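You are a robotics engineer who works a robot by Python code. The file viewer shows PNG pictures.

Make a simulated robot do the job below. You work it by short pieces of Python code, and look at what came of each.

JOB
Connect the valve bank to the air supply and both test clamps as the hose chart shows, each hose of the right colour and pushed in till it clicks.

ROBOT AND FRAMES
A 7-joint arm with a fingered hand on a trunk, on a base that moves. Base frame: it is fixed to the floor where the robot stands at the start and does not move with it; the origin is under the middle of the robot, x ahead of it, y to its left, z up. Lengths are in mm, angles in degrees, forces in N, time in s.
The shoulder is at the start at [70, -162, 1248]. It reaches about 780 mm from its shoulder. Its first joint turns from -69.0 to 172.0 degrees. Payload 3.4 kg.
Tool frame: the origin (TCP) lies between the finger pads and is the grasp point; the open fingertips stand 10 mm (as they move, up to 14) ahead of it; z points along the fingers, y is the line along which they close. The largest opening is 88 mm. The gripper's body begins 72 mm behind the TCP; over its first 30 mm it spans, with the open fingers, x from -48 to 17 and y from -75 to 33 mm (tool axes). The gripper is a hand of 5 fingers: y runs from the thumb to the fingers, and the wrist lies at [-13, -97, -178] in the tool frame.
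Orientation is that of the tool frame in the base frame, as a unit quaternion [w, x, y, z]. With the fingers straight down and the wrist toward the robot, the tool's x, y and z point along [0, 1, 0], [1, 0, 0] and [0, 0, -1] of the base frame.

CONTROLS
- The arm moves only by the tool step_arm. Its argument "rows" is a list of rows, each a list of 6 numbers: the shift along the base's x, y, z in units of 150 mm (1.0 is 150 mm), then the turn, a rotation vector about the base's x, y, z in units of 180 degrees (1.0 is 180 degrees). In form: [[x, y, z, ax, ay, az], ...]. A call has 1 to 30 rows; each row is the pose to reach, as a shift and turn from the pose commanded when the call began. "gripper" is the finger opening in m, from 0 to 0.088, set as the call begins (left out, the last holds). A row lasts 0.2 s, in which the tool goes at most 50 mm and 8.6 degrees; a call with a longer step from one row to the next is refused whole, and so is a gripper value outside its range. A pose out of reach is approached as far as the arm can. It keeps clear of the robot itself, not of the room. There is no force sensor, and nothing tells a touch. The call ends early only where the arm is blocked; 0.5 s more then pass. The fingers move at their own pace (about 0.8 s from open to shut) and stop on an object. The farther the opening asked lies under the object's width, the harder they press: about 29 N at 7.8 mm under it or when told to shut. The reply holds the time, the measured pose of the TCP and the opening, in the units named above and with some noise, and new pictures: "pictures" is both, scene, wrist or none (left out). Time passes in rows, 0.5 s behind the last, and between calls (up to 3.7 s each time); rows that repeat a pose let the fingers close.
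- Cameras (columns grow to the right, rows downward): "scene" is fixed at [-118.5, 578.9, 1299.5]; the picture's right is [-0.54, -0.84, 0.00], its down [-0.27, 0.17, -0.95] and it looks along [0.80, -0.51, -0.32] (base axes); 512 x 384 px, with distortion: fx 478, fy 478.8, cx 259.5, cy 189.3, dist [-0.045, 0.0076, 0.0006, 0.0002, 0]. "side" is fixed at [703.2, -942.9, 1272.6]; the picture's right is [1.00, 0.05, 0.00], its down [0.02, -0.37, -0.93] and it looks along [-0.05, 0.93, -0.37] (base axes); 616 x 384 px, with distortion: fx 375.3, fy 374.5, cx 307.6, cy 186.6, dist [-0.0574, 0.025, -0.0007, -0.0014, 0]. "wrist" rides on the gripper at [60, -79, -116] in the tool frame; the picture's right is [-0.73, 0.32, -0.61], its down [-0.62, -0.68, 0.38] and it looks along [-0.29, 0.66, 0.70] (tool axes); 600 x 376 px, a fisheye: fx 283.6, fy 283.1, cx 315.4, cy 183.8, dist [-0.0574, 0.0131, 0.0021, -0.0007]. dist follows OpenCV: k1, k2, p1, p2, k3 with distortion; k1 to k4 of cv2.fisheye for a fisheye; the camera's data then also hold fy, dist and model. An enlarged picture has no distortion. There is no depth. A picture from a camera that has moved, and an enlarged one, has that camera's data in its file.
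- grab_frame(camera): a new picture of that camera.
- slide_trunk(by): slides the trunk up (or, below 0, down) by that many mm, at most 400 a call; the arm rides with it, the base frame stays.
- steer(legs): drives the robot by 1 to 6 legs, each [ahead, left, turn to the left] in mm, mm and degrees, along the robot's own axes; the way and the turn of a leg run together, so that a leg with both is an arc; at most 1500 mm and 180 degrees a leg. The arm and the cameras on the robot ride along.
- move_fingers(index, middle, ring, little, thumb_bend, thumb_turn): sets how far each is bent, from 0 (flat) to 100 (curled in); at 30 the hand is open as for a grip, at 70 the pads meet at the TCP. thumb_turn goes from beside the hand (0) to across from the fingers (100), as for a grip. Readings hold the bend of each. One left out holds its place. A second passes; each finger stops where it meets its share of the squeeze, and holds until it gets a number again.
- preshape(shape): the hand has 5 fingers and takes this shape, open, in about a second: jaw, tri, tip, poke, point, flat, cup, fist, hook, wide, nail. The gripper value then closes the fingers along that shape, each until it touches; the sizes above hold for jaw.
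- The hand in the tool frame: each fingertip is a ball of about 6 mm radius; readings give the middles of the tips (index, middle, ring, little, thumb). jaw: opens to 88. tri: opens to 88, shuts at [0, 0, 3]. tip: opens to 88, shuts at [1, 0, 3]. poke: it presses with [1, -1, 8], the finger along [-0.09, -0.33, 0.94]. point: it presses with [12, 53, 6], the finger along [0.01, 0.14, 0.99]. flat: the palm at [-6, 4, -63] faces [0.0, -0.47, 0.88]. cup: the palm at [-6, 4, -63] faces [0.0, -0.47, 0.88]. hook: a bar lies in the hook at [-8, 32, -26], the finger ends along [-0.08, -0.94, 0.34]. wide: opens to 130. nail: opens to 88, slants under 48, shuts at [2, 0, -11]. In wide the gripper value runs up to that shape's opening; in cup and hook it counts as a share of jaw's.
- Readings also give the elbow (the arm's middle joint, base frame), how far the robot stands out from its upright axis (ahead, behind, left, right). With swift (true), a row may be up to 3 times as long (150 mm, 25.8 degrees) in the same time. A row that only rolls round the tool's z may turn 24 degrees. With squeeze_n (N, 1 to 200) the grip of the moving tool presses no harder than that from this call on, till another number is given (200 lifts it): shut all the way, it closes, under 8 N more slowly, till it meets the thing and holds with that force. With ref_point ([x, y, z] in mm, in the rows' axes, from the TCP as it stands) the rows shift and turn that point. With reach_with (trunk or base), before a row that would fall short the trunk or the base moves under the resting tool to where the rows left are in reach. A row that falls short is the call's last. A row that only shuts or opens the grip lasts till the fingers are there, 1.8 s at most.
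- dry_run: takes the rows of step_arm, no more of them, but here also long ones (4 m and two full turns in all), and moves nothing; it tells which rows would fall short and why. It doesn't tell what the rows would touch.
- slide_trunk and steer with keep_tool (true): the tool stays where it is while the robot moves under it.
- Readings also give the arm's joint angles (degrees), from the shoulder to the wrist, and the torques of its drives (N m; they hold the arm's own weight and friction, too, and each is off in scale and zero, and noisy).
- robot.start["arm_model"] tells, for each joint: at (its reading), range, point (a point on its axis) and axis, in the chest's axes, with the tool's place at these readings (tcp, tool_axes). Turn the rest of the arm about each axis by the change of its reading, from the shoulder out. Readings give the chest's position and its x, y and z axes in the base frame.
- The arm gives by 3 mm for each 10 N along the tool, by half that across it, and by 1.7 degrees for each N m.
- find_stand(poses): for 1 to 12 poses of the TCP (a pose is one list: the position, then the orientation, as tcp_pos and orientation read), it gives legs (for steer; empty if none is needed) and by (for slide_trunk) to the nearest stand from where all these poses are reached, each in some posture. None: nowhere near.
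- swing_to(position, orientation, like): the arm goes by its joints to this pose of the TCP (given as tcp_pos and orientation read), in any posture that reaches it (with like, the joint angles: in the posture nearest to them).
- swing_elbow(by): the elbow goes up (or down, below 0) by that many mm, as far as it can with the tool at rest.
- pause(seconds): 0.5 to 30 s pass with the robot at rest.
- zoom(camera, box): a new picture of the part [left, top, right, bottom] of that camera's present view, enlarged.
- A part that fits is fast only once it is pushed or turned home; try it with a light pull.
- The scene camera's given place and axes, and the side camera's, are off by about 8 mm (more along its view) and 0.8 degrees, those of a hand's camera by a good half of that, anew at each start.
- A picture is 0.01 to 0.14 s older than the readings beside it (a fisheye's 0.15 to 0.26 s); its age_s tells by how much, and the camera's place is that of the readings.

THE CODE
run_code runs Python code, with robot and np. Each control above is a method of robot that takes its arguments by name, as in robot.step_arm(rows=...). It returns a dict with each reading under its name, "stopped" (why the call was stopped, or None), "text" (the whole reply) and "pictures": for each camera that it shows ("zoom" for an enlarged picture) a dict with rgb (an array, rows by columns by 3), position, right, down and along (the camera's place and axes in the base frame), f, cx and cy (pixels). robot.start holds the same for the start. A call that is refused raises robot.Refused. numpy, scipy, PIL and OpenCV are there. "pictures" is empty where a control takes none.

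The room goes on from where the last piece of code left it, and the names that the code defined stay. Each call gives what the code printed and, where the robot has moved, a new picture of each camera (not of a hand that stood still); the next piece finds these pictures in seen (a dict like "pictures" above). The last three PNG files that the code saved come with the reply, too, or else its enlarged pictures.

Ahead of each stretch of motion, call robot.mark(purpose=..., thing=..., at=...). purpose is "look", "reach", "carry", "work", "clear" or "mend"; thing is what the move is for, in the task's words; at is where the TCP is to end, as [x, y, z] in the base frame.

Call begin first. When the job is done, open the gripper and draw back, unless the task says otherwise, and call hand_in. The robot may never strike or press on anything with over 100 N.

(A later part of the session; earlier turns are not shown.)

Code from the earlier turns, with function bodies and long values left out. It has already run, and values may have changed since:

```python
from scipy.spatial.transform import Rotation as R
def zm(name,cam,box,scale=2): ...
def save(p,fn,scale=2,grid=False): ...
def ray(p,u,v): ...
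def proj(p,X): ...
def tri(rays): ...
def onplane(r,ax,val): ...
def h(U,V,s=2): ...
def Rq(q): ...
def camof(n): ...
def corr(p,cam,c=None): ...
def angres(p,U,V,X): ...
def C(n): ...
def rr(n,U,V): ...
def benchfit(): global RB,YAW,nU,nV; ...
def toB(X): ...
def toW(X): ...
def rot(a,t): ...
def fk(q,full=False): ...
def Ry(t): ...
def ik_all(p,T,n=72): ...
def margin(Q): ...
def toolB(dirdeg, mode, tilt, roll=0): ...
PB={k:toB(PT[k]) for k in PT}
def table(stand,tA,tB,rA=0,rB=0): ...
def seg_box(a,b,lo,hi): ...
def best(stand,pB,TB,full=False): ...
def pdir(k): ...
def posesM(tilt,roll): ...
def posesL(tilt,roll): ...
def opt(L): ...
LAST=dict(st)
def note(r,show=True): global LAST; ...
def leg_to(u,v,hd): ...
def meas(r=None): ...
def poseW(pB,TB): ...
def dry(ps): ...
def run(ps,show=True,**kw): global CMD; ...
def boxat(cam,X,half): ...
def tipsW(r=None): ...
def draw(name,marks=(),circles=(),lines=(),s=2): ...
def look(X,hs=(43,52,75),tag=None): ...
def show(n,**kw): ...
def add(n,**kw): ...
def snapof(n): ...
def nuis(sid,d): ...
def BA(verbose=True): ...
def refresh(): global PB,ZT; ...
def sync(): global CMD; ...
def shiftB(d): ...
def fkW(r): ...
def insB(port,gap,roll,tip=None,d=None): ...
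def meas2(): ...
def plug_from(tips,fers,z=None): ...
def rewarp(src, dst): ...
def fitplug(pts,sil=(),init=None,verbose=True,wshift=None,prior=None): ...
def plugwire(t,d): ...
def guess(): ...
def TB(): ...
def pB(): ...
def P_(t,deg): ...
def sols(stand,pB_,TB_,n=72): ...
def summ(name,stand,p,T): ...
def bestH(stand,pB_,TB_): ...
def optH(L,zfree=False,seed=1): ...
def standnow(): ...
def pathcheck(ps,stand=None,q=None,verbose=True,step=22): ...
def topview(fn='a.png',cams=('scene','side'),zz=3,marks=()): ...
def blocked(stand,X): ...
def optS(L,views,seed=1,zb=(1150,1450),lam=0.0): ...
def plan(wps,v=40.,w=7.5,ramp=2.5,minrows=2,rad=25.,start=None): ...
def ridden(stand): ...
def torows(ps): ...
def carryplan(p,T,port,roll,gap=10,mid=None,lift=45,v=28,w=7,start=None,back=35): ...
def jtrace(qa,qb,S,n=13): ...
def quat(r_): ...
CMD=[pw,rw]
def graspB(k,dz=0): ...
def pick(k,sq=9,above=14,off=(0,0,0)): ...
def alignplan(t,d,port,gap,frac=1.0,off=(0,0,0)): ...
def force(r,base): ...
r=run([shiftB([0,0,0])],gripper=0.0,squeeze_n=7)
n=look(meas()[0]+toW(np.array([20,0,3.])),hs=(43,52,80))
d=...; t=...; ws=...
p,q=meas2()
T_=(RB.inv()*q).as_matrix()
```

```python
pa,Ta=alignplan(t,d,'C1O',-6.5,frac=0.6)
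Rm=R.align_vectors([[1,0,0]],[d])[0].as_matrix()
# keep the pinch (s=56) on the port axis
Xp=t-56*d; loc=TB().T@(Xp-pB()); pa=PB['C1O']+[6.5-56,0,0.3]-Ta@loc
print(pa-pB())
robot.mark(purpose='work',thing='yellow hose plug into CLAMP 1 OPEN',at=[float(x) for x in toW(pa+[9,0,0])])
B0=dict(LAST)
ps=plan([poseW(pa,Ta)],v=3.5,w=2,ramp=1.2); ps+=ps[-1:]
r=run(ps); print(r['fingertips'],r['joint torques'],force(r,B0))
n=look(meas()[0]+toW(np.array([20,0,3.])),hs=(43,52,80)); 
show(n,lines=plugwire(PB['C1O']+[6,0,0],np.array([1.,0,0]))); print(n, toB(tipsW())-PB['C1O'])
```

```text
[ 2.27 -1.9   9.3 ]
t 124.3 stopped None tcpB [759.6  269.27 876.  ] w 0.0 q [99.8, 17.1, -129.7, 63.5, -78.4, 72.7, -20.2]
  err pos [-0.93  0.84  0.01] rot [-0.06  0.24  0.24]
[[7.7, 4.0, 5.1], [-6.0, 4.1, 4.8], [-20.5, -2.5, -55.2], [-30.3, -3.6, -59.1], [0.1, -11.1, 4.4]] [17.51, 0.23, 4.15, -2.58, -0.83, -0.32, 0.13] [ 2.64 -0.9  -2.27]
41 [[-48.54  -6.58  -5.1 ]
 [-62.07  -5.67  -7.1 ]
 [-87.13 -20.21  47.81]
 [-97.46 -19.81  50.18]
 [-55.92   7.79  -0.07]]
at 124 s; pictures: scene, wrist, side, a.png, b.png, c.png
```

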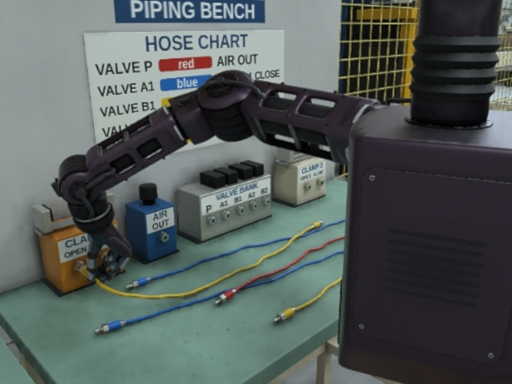

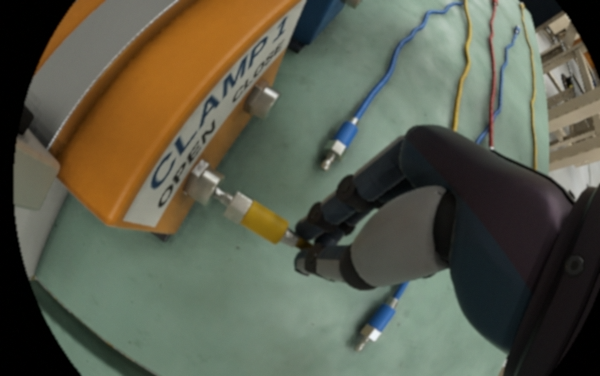

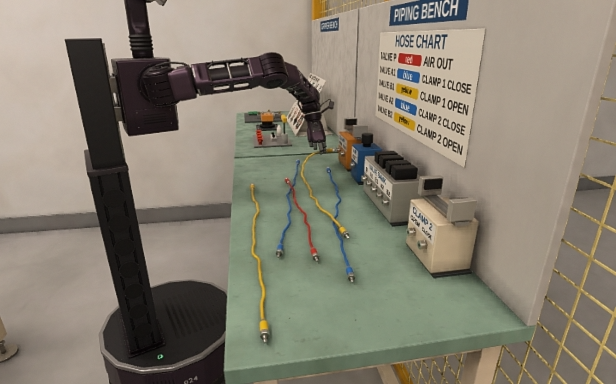

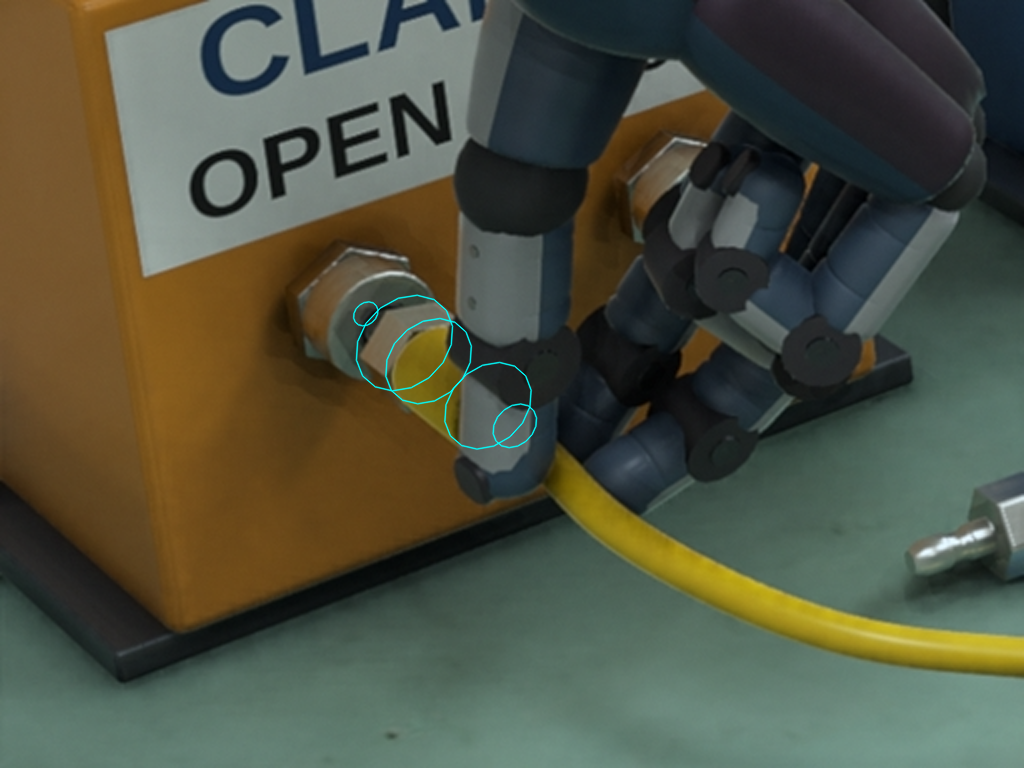

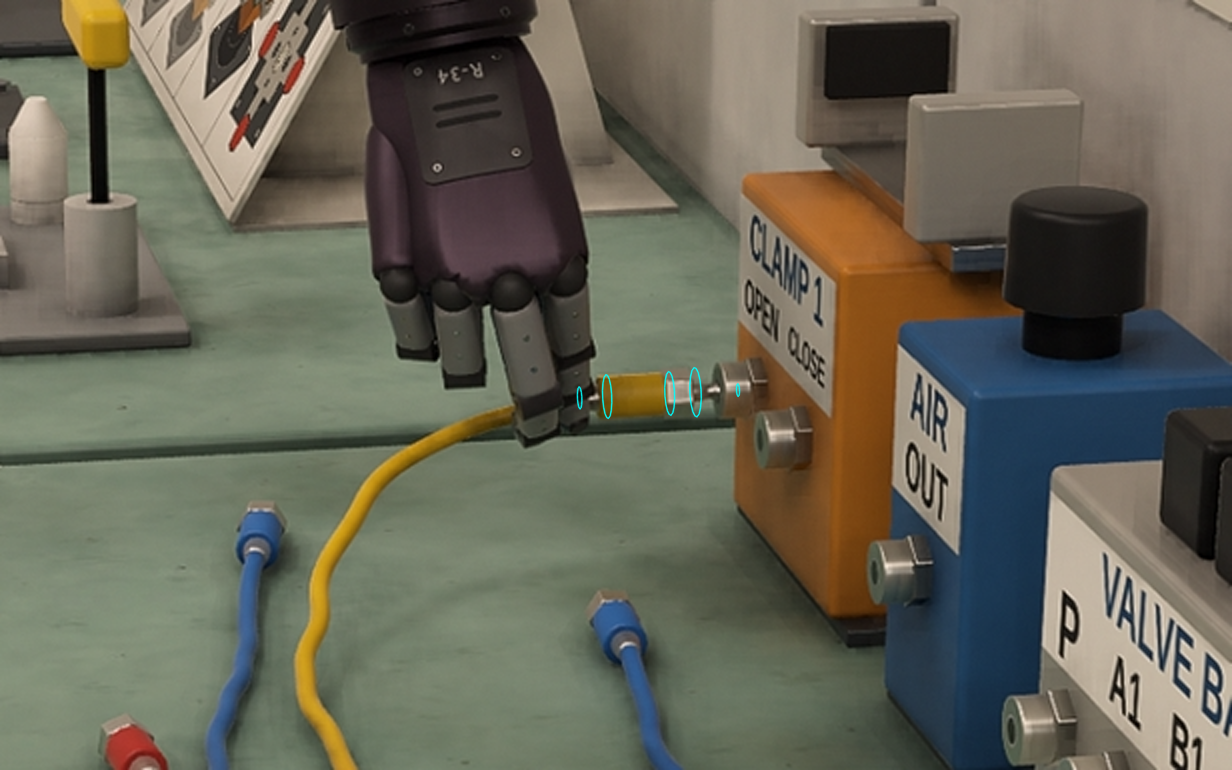

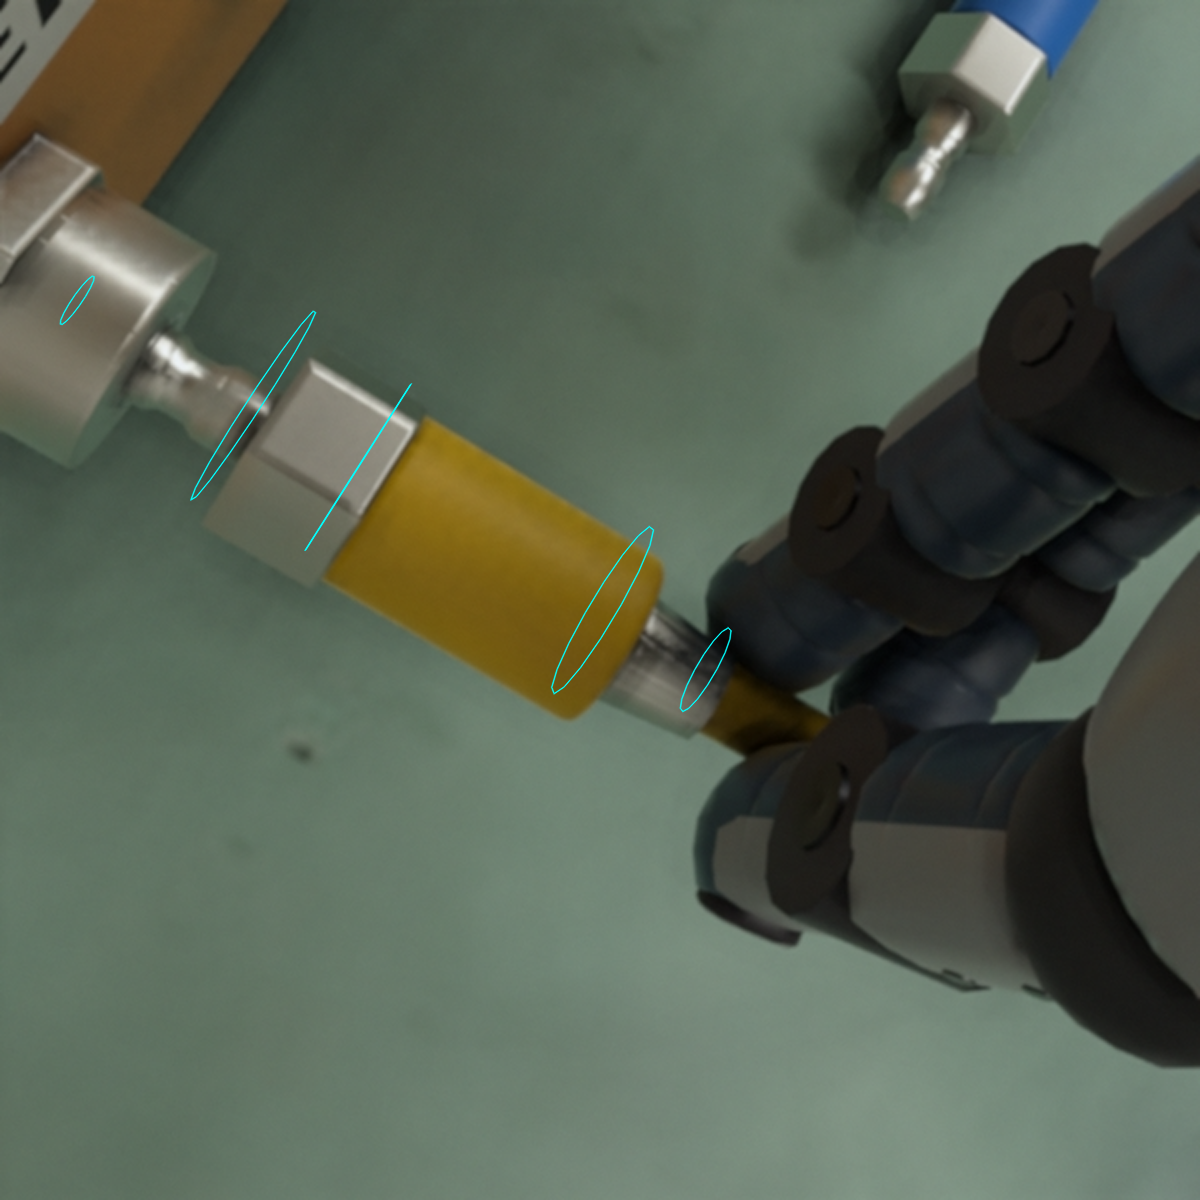

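```python
r=run([shiftB([x,0,0]) for x in (1.5,3.5,5.5,7,7,7)]); print(r['fingertips'],r['joint torques'],force(r,B0))
n=look(meas()[0]+toW(np.array([20,0,3.])),hs=(43,52,80)); 
show(n,lines=plugwire(PB['C1O']+[10,0,0],np.array([1.,0,0]))); print(n, toB(tipsW())-PB['C1O'])
```

```text
t 125.6 stopped None tcpB [764.91 268.7  877.5 ] w 0.0 q [98.9, 16.5, -129.3, 60.4, -77.9, 73.1, -22.4]
  err pos [-2.62  0.27  1.51] rot [-0.05  0.35  0.27]
[[7.7, 4.0, 5.1], [-6.0, 4.1, 4.8], [-20.5, -2.5, -55.2], [-30.3, -3.6, -59.1], [0.1, -11.1, 4.4]] [19.42, 1.1, 3.7, -3.85, -1.67, -0.77, 0.3] [ 8.28 -1.41 -4.39]
42 [[-43.25  -7.15  -3.61]
 [-56.78  -6.24  -5.59]
 [-81.73 -20.8   49.36]
 [-92.06 -20.41  51.75]
 [-50.62   7.22   1.43]]
at 126 s; pictures: scene, wrist, side, a.png, b.png, c.png
```

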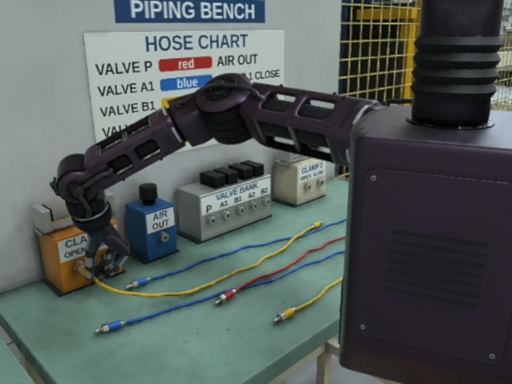

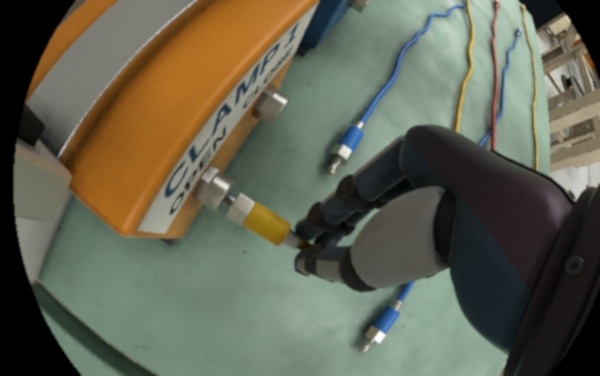

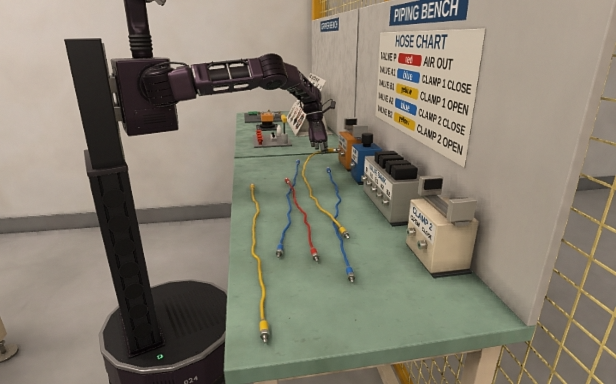

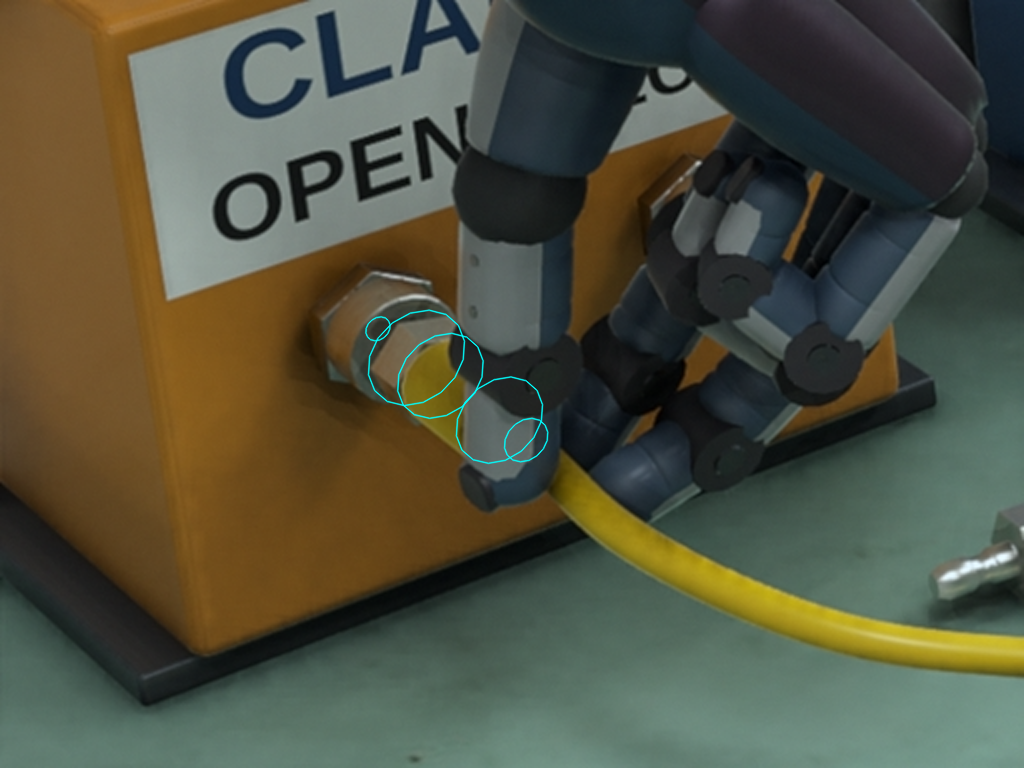

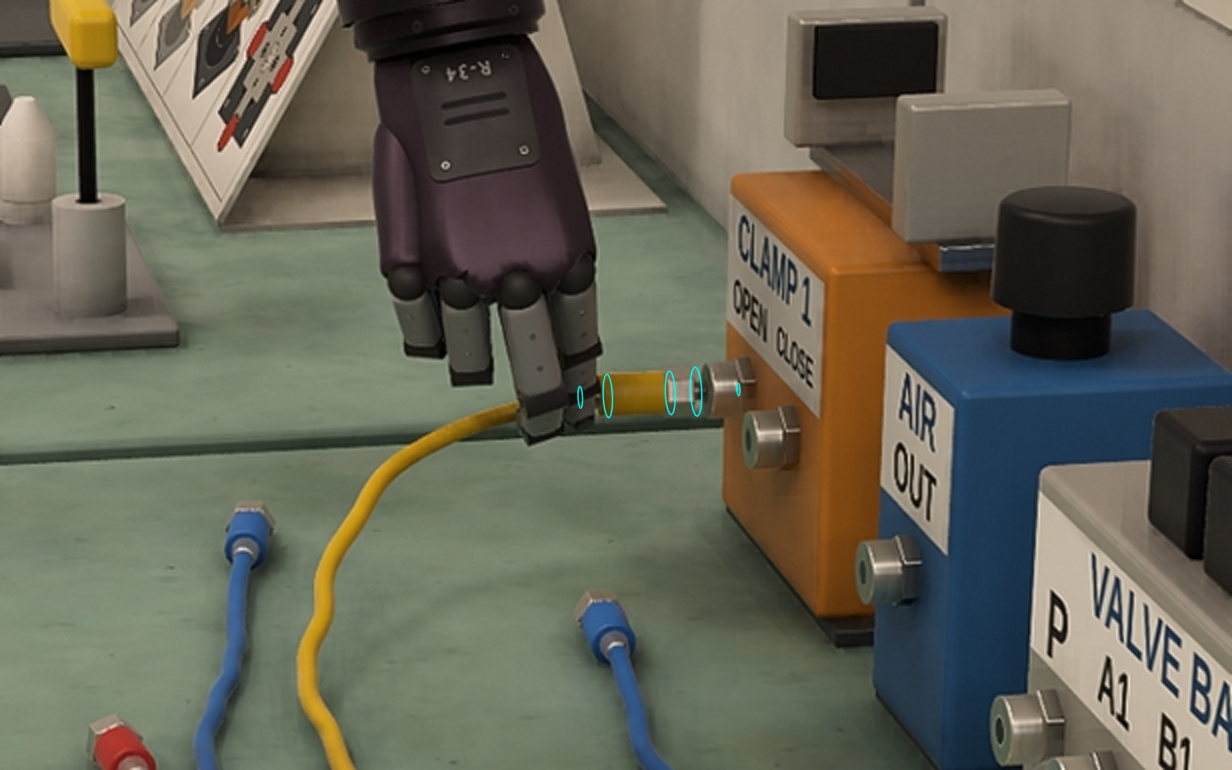

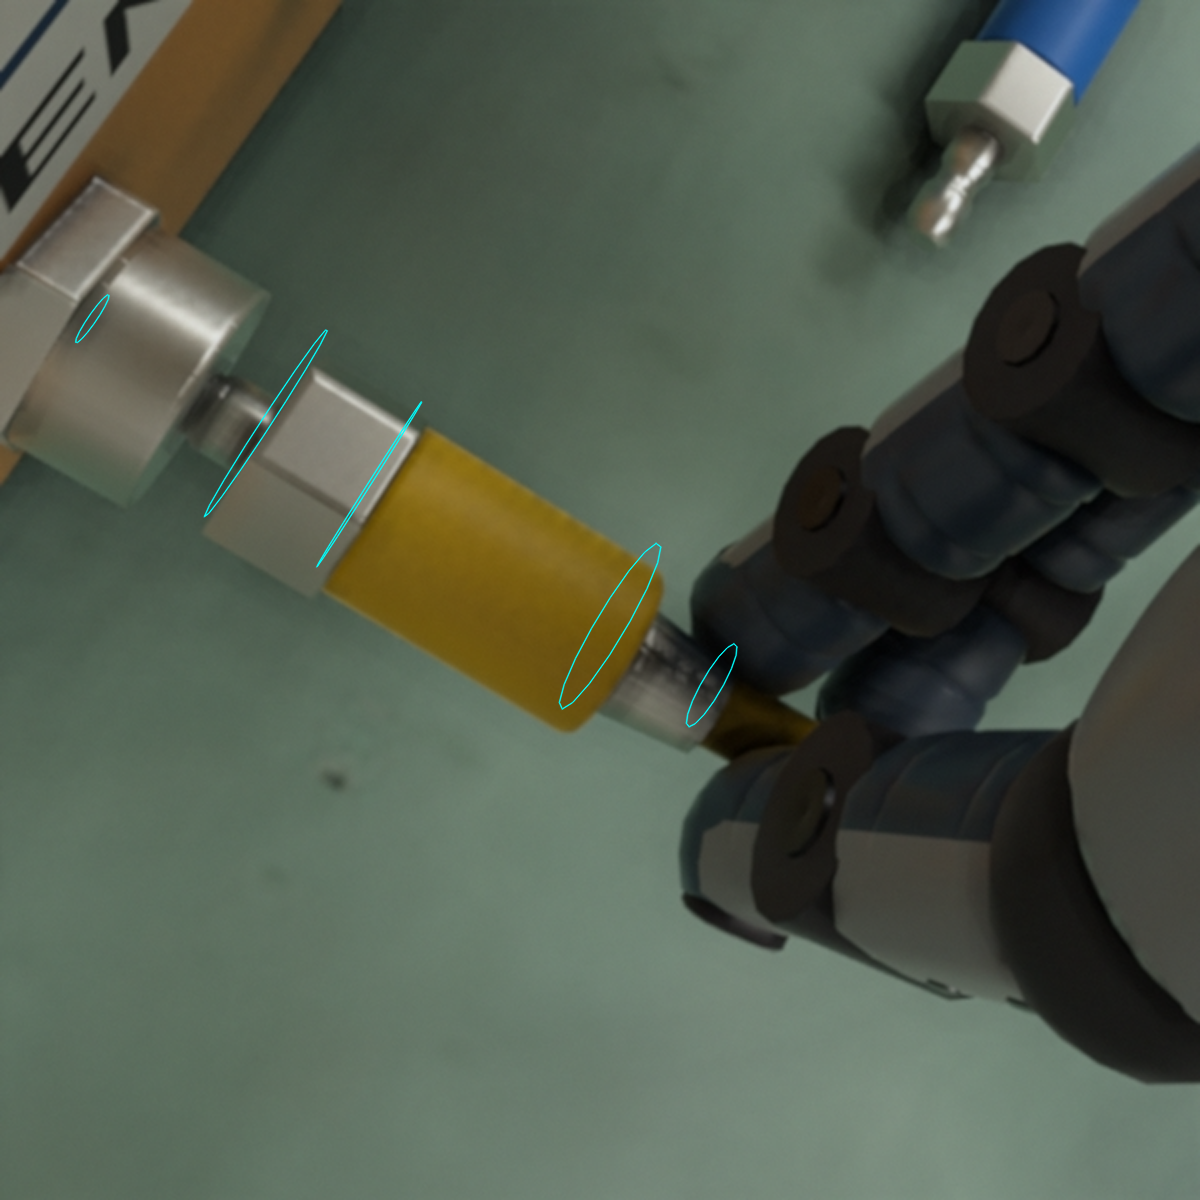

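```python
r=run([shiftB([x,-0.05*x,-0.18*x]) for x in (1.5,3.5,5.5,7,7,7)]); print(r['fingertips'],r['joint torques'],force(r,B0))
n=look(meas()[0]+toW(np.array([20,0,3.])),hs=(43,52,80)); 
show(n); print(n, toB(tipsW())-PB['C1O'])
```

```text
t 126.9 stopped None tcpB [769.   268.19 875.8 ] w 0.0 q [97.9, 16.0, -129.1, 57.8, -77.6, 73.4, -24.2]
  err pos [-5.53  0.12  1.07] rot [-0.16  0.45  0.39]
[[7.5, 0.6, 3.0], [-6.3, 3.9, 4.3], [-20.5, -2.5, -55.2], [-30.3, -3.6, -59.1], [-3.0, -11.7, 3.2]] [20.73, 1.54, 3.74, -4.94, -2.27, -1.41, 0.38] [12.8  -0.59 -4.9 ]
43 [[-39.69  -5.23  -2.17]
 [-53.08  -6.74  -6.79]
 [-77.52 -21.28  47.75]
 [-87.84 -20.91  50.16]
 [-49.81   7.09   0.53]]
at 127 s; pictures: scene, wrist, side, a.png, b.png, c.png
```

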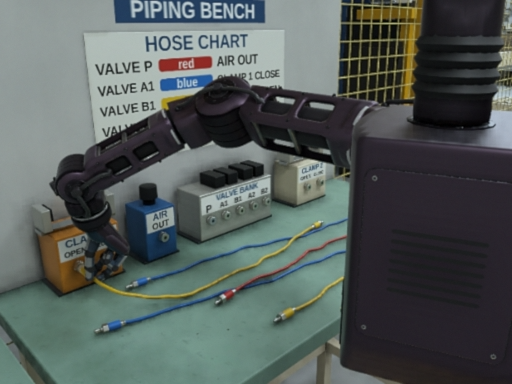

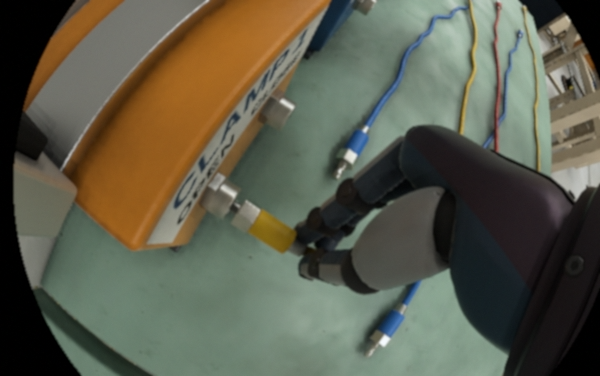

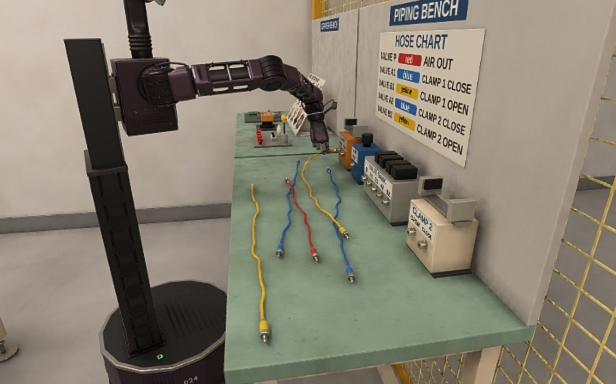

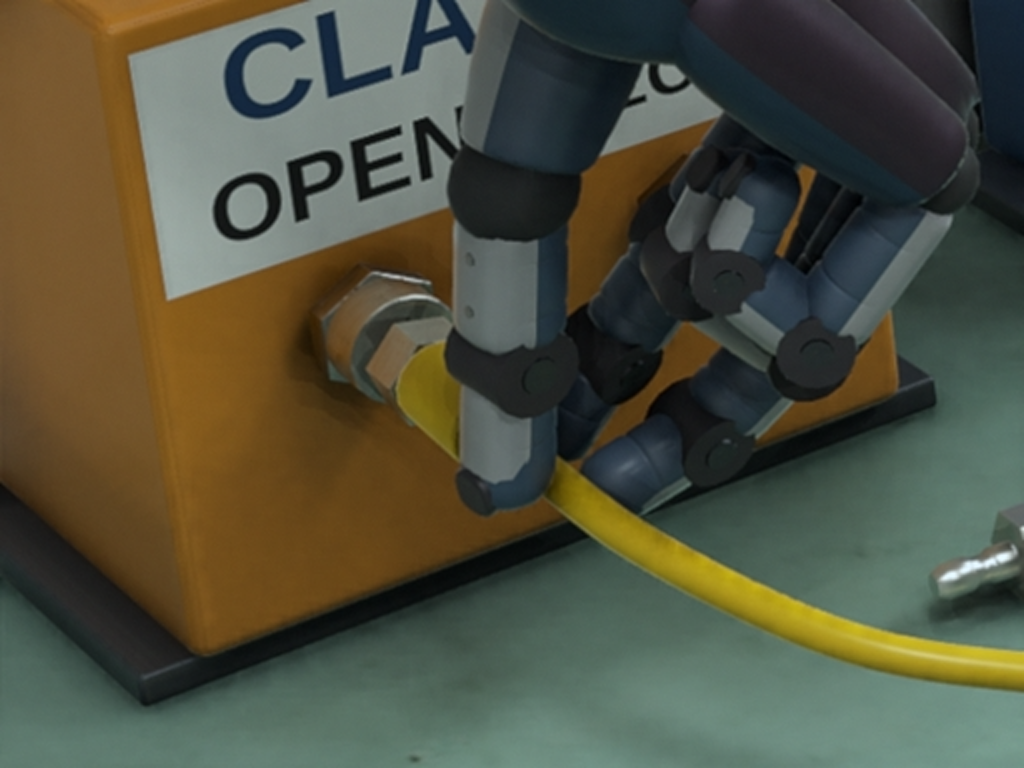

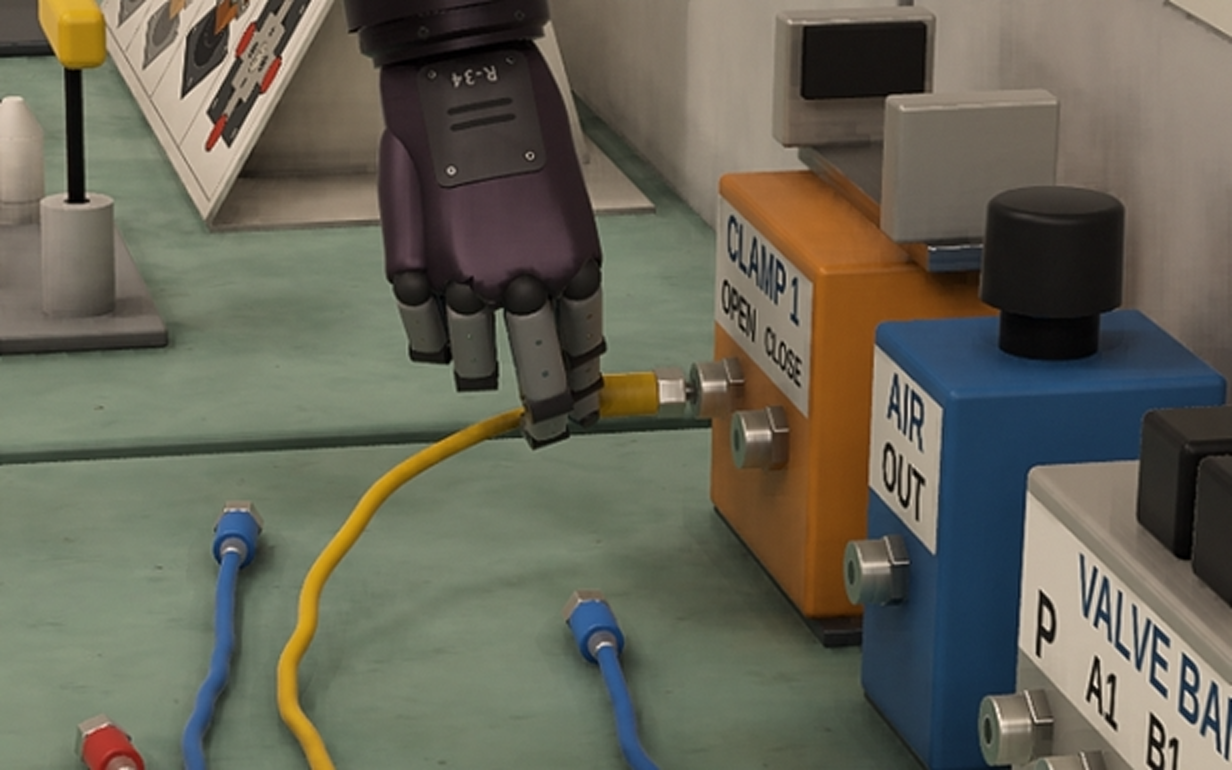

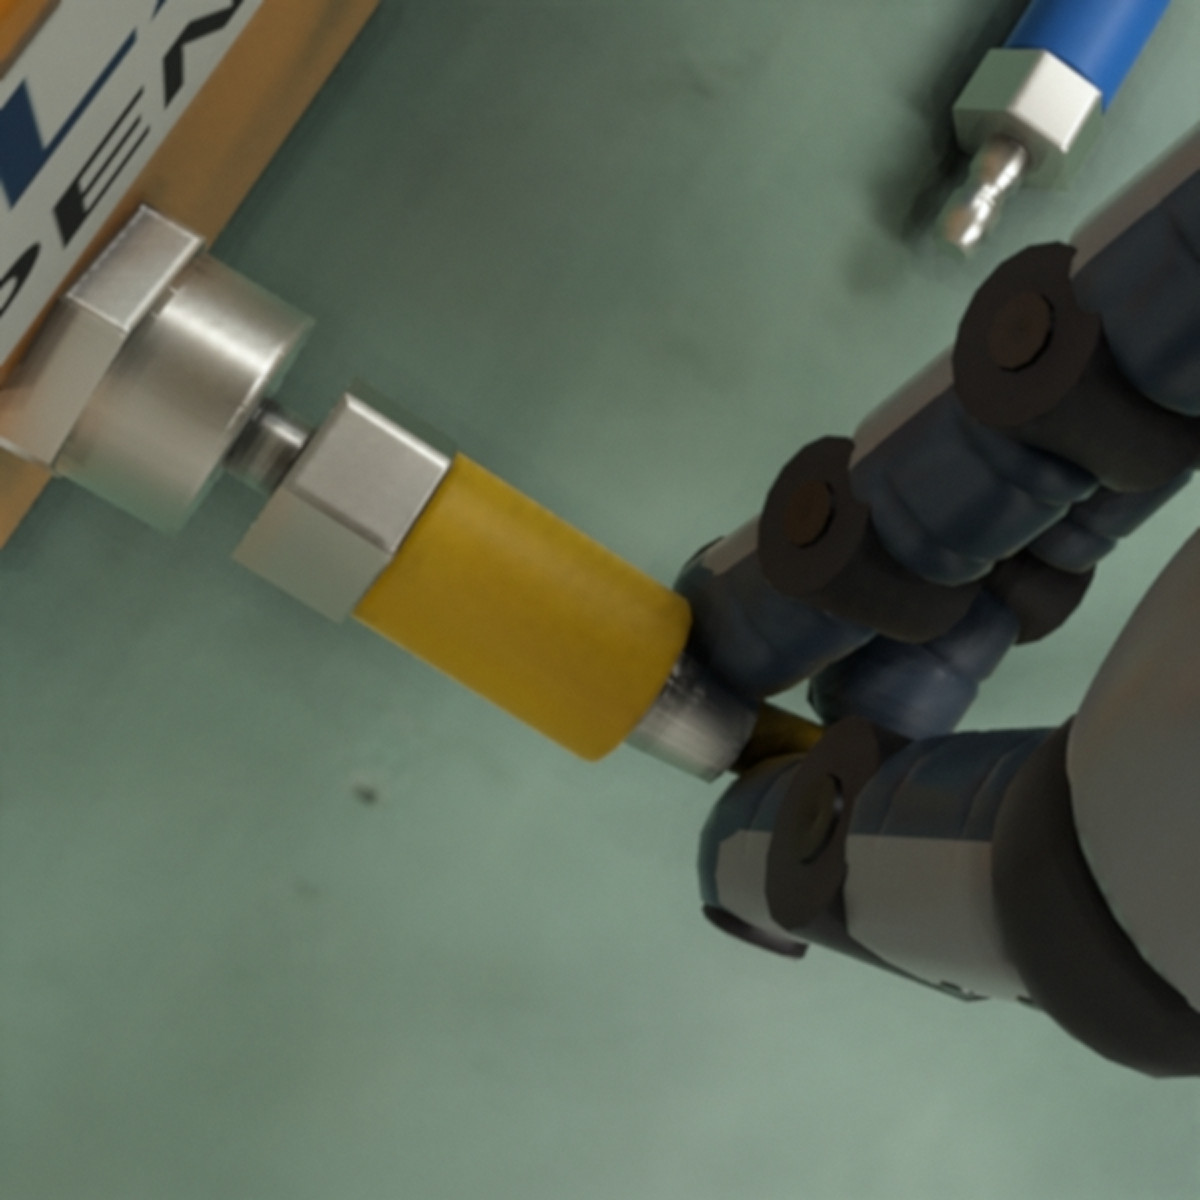

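```python
r=run([shiftB([x,-0.12*x,-0.1*x]) for x in (1.5,3.5,5,6,6,6)]); print(r['fingertips'],r['joint torques'],force(r,B0))
n=look(meas()[0]+toW(np.array([20,0,3.])),hs=(43,52,80)); 
show(n); print(n, toB(tipsW())-PB['C1O'])
```

```text
t 128.2 stopped None tcpB [775.66 266.39 875.8 ] w 0.0 q [97.4, 15.6, -128.9, 55.7, -77.5, 73.6, -25.7]
  err pos [-4.87 -0.96  1.67] rot [-0.17  0.34  0.37]
[[7.2, 0.2, 3.1], [-6.3, 3.9, 4.3], [-21.4, -4.7, -52.6], [-30.3, -6.6, -56.7], [-4.3, -11.5, 3.9]] [20.06, 0.51, 4.12, -4.38, -1.84, -1.55, 0.29] [10.82  1.09 -3.67]
44 [[-33.29  -6.6   -2.15]
 [-46.4   -8.54  -6.8 ]
 [-71.34 -20.    45.98]
 [-80.8  -19.02  49.  ]
 [-44.3    5.46  -0.4 ]]
at 128 s; pictures: scene, wrist, side, a.png, b.png, c.png
```

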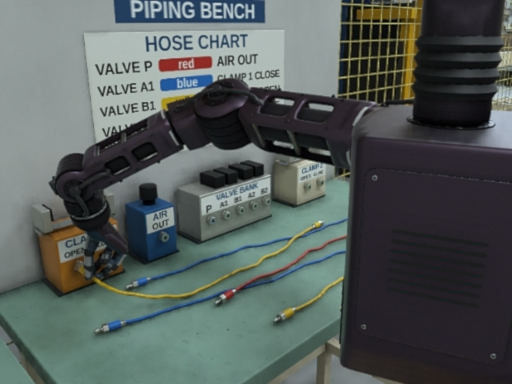

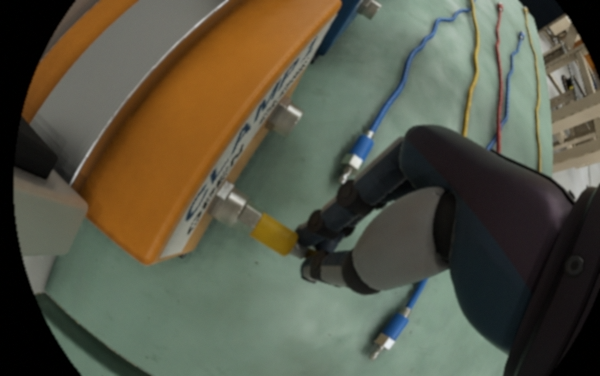

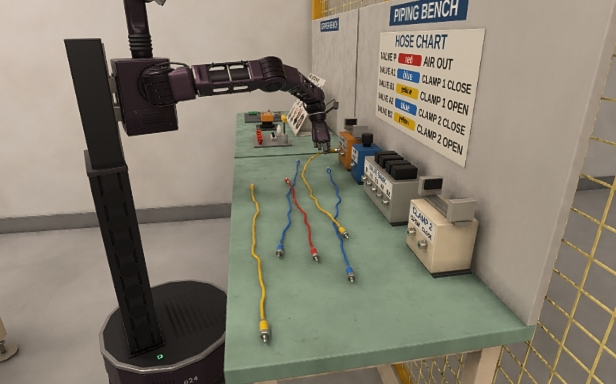

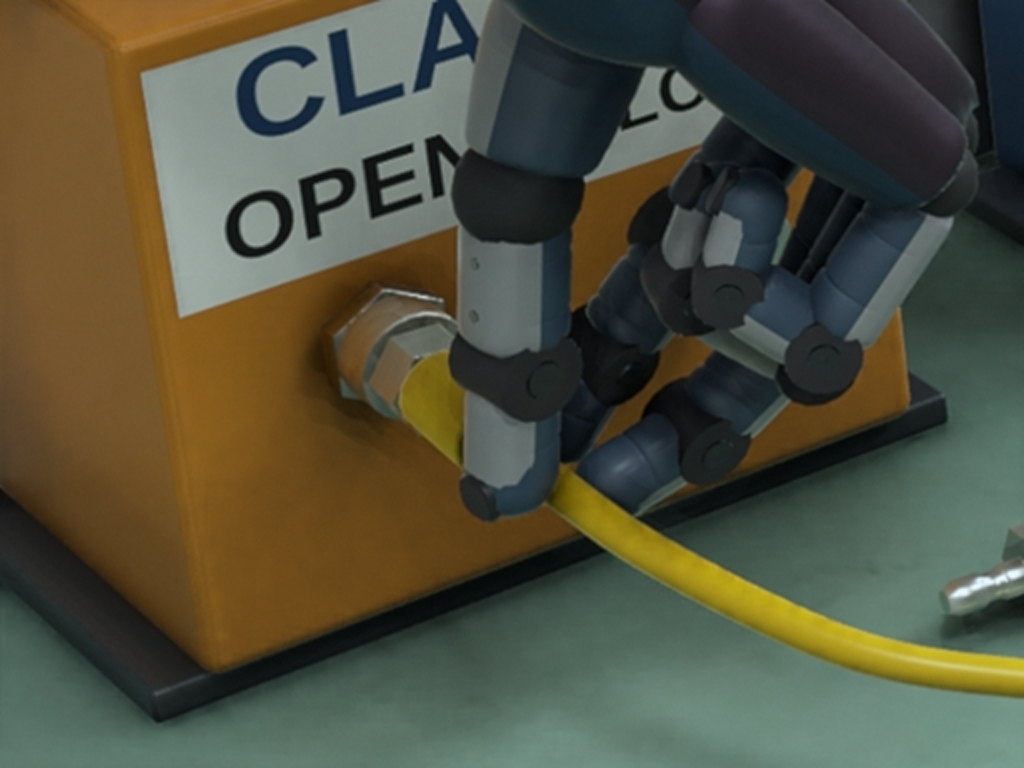

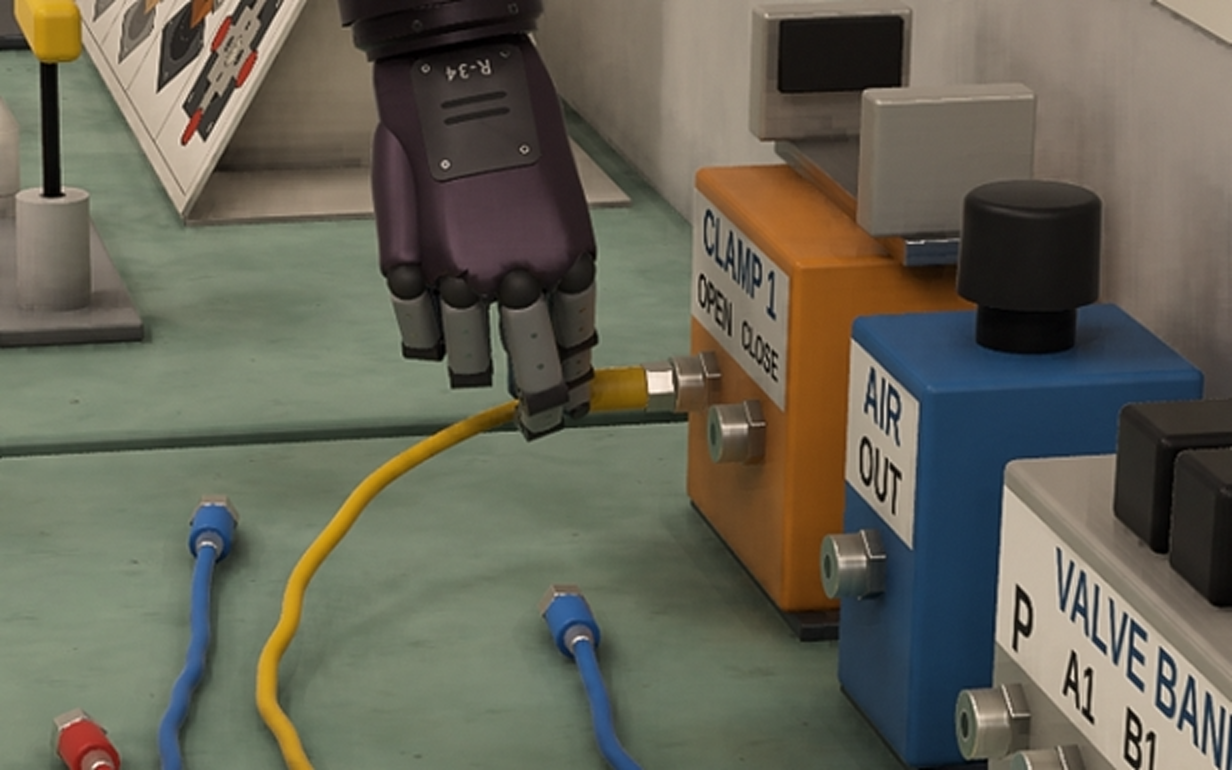

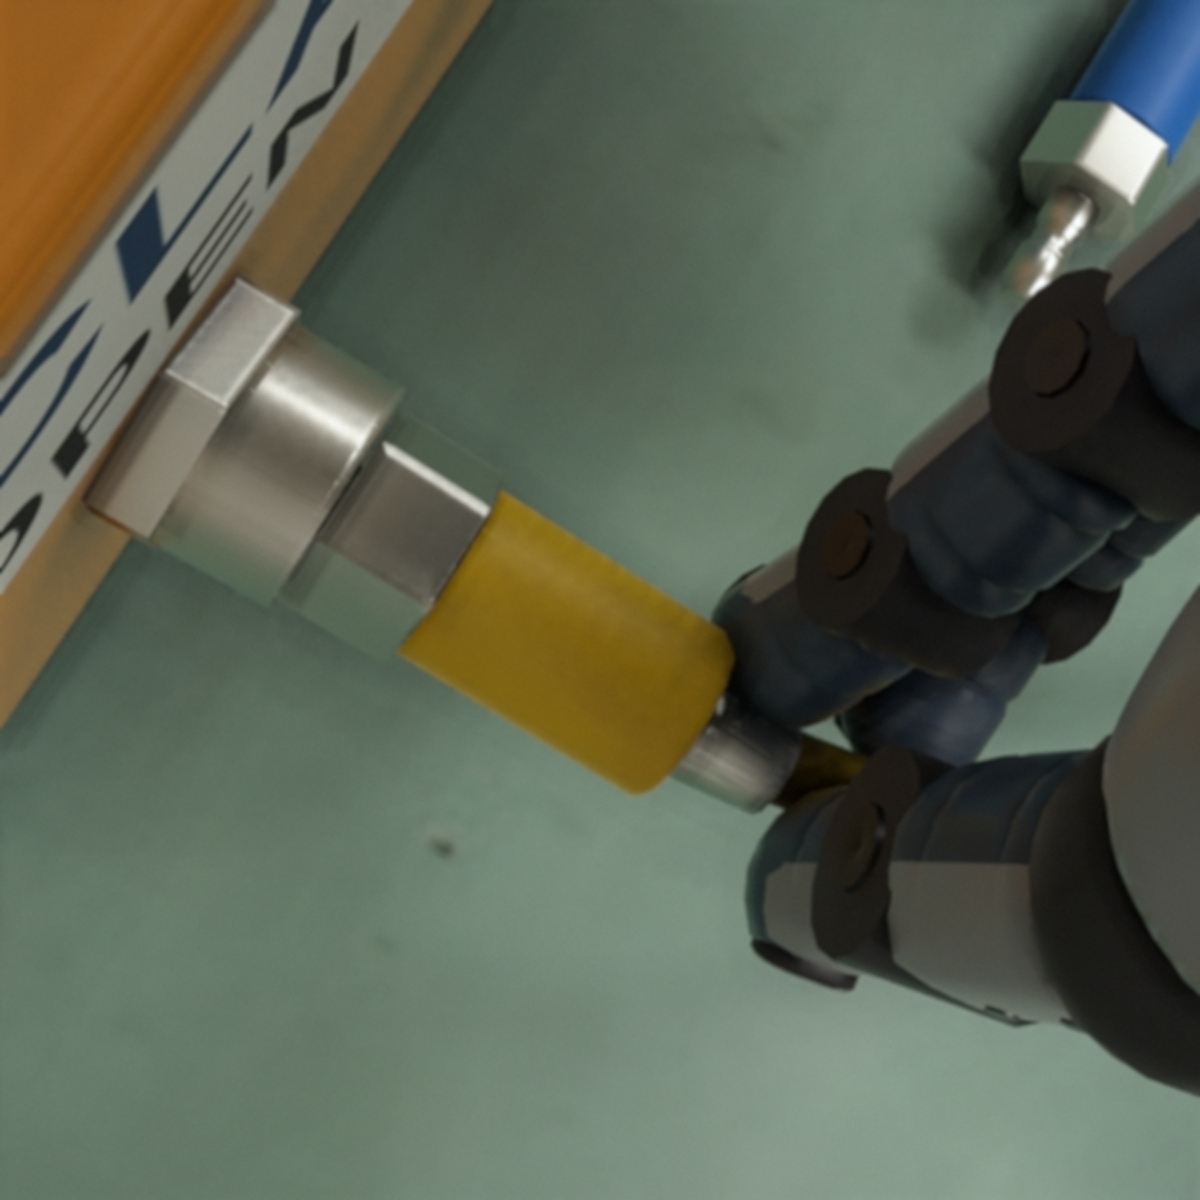

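```python
robot.mark(purpose='work',thing='light pull on the yellow hose at CLAMP 1 OPEN',at=[float(x) for x in CMD[0]+toW(np.array([-10,0,0.]))])
r=run([shiftB([-x,0.08*x,0.1*x]) for x in (3,6.5,9.5,11,11,11)]); print(r['fingertips'],r['joint torques'],force(r,B0))
n=look(meas()[0]+toW(np.array([20,0,3.])),hs=(43,52,80)); 
show(n); print(n, toB(tipsW())-PB['C1O'])
```

```text
t 129.5 stopped None tcpB [772.09 268.73 875.5 ] w 0.0 q [98.5, 16.3, -129.2, 59.2, -78.2, 73.1, -22.7]
  err pos [2.56 0.5  0.27] rot [-0.07  0.05 -0.03]
[[8.0, -0.1, 3.0], [-6.3, 3.9, 4.3], [-21.4, -4.9, -51.2], [-30.3, -6.6, -56.7], [-4.0, -12.7, 4.3]] [15.54, -1.97, 4.86, -0.09, 0.57, -0.12, -0.16] [-4.79  1.79 -2.51]
45 [[-36.08  -4.14  -2.07]
 [-49.96  -6.15  -7.13]
 [-74.97 -16.84  44.3 ]
 [-84.71 -16.5   48.48]
 [-47.4    9.05  -0.56]]
at 130 s; pictures: scene, wrist, side, a.png, b.png, c.png
```

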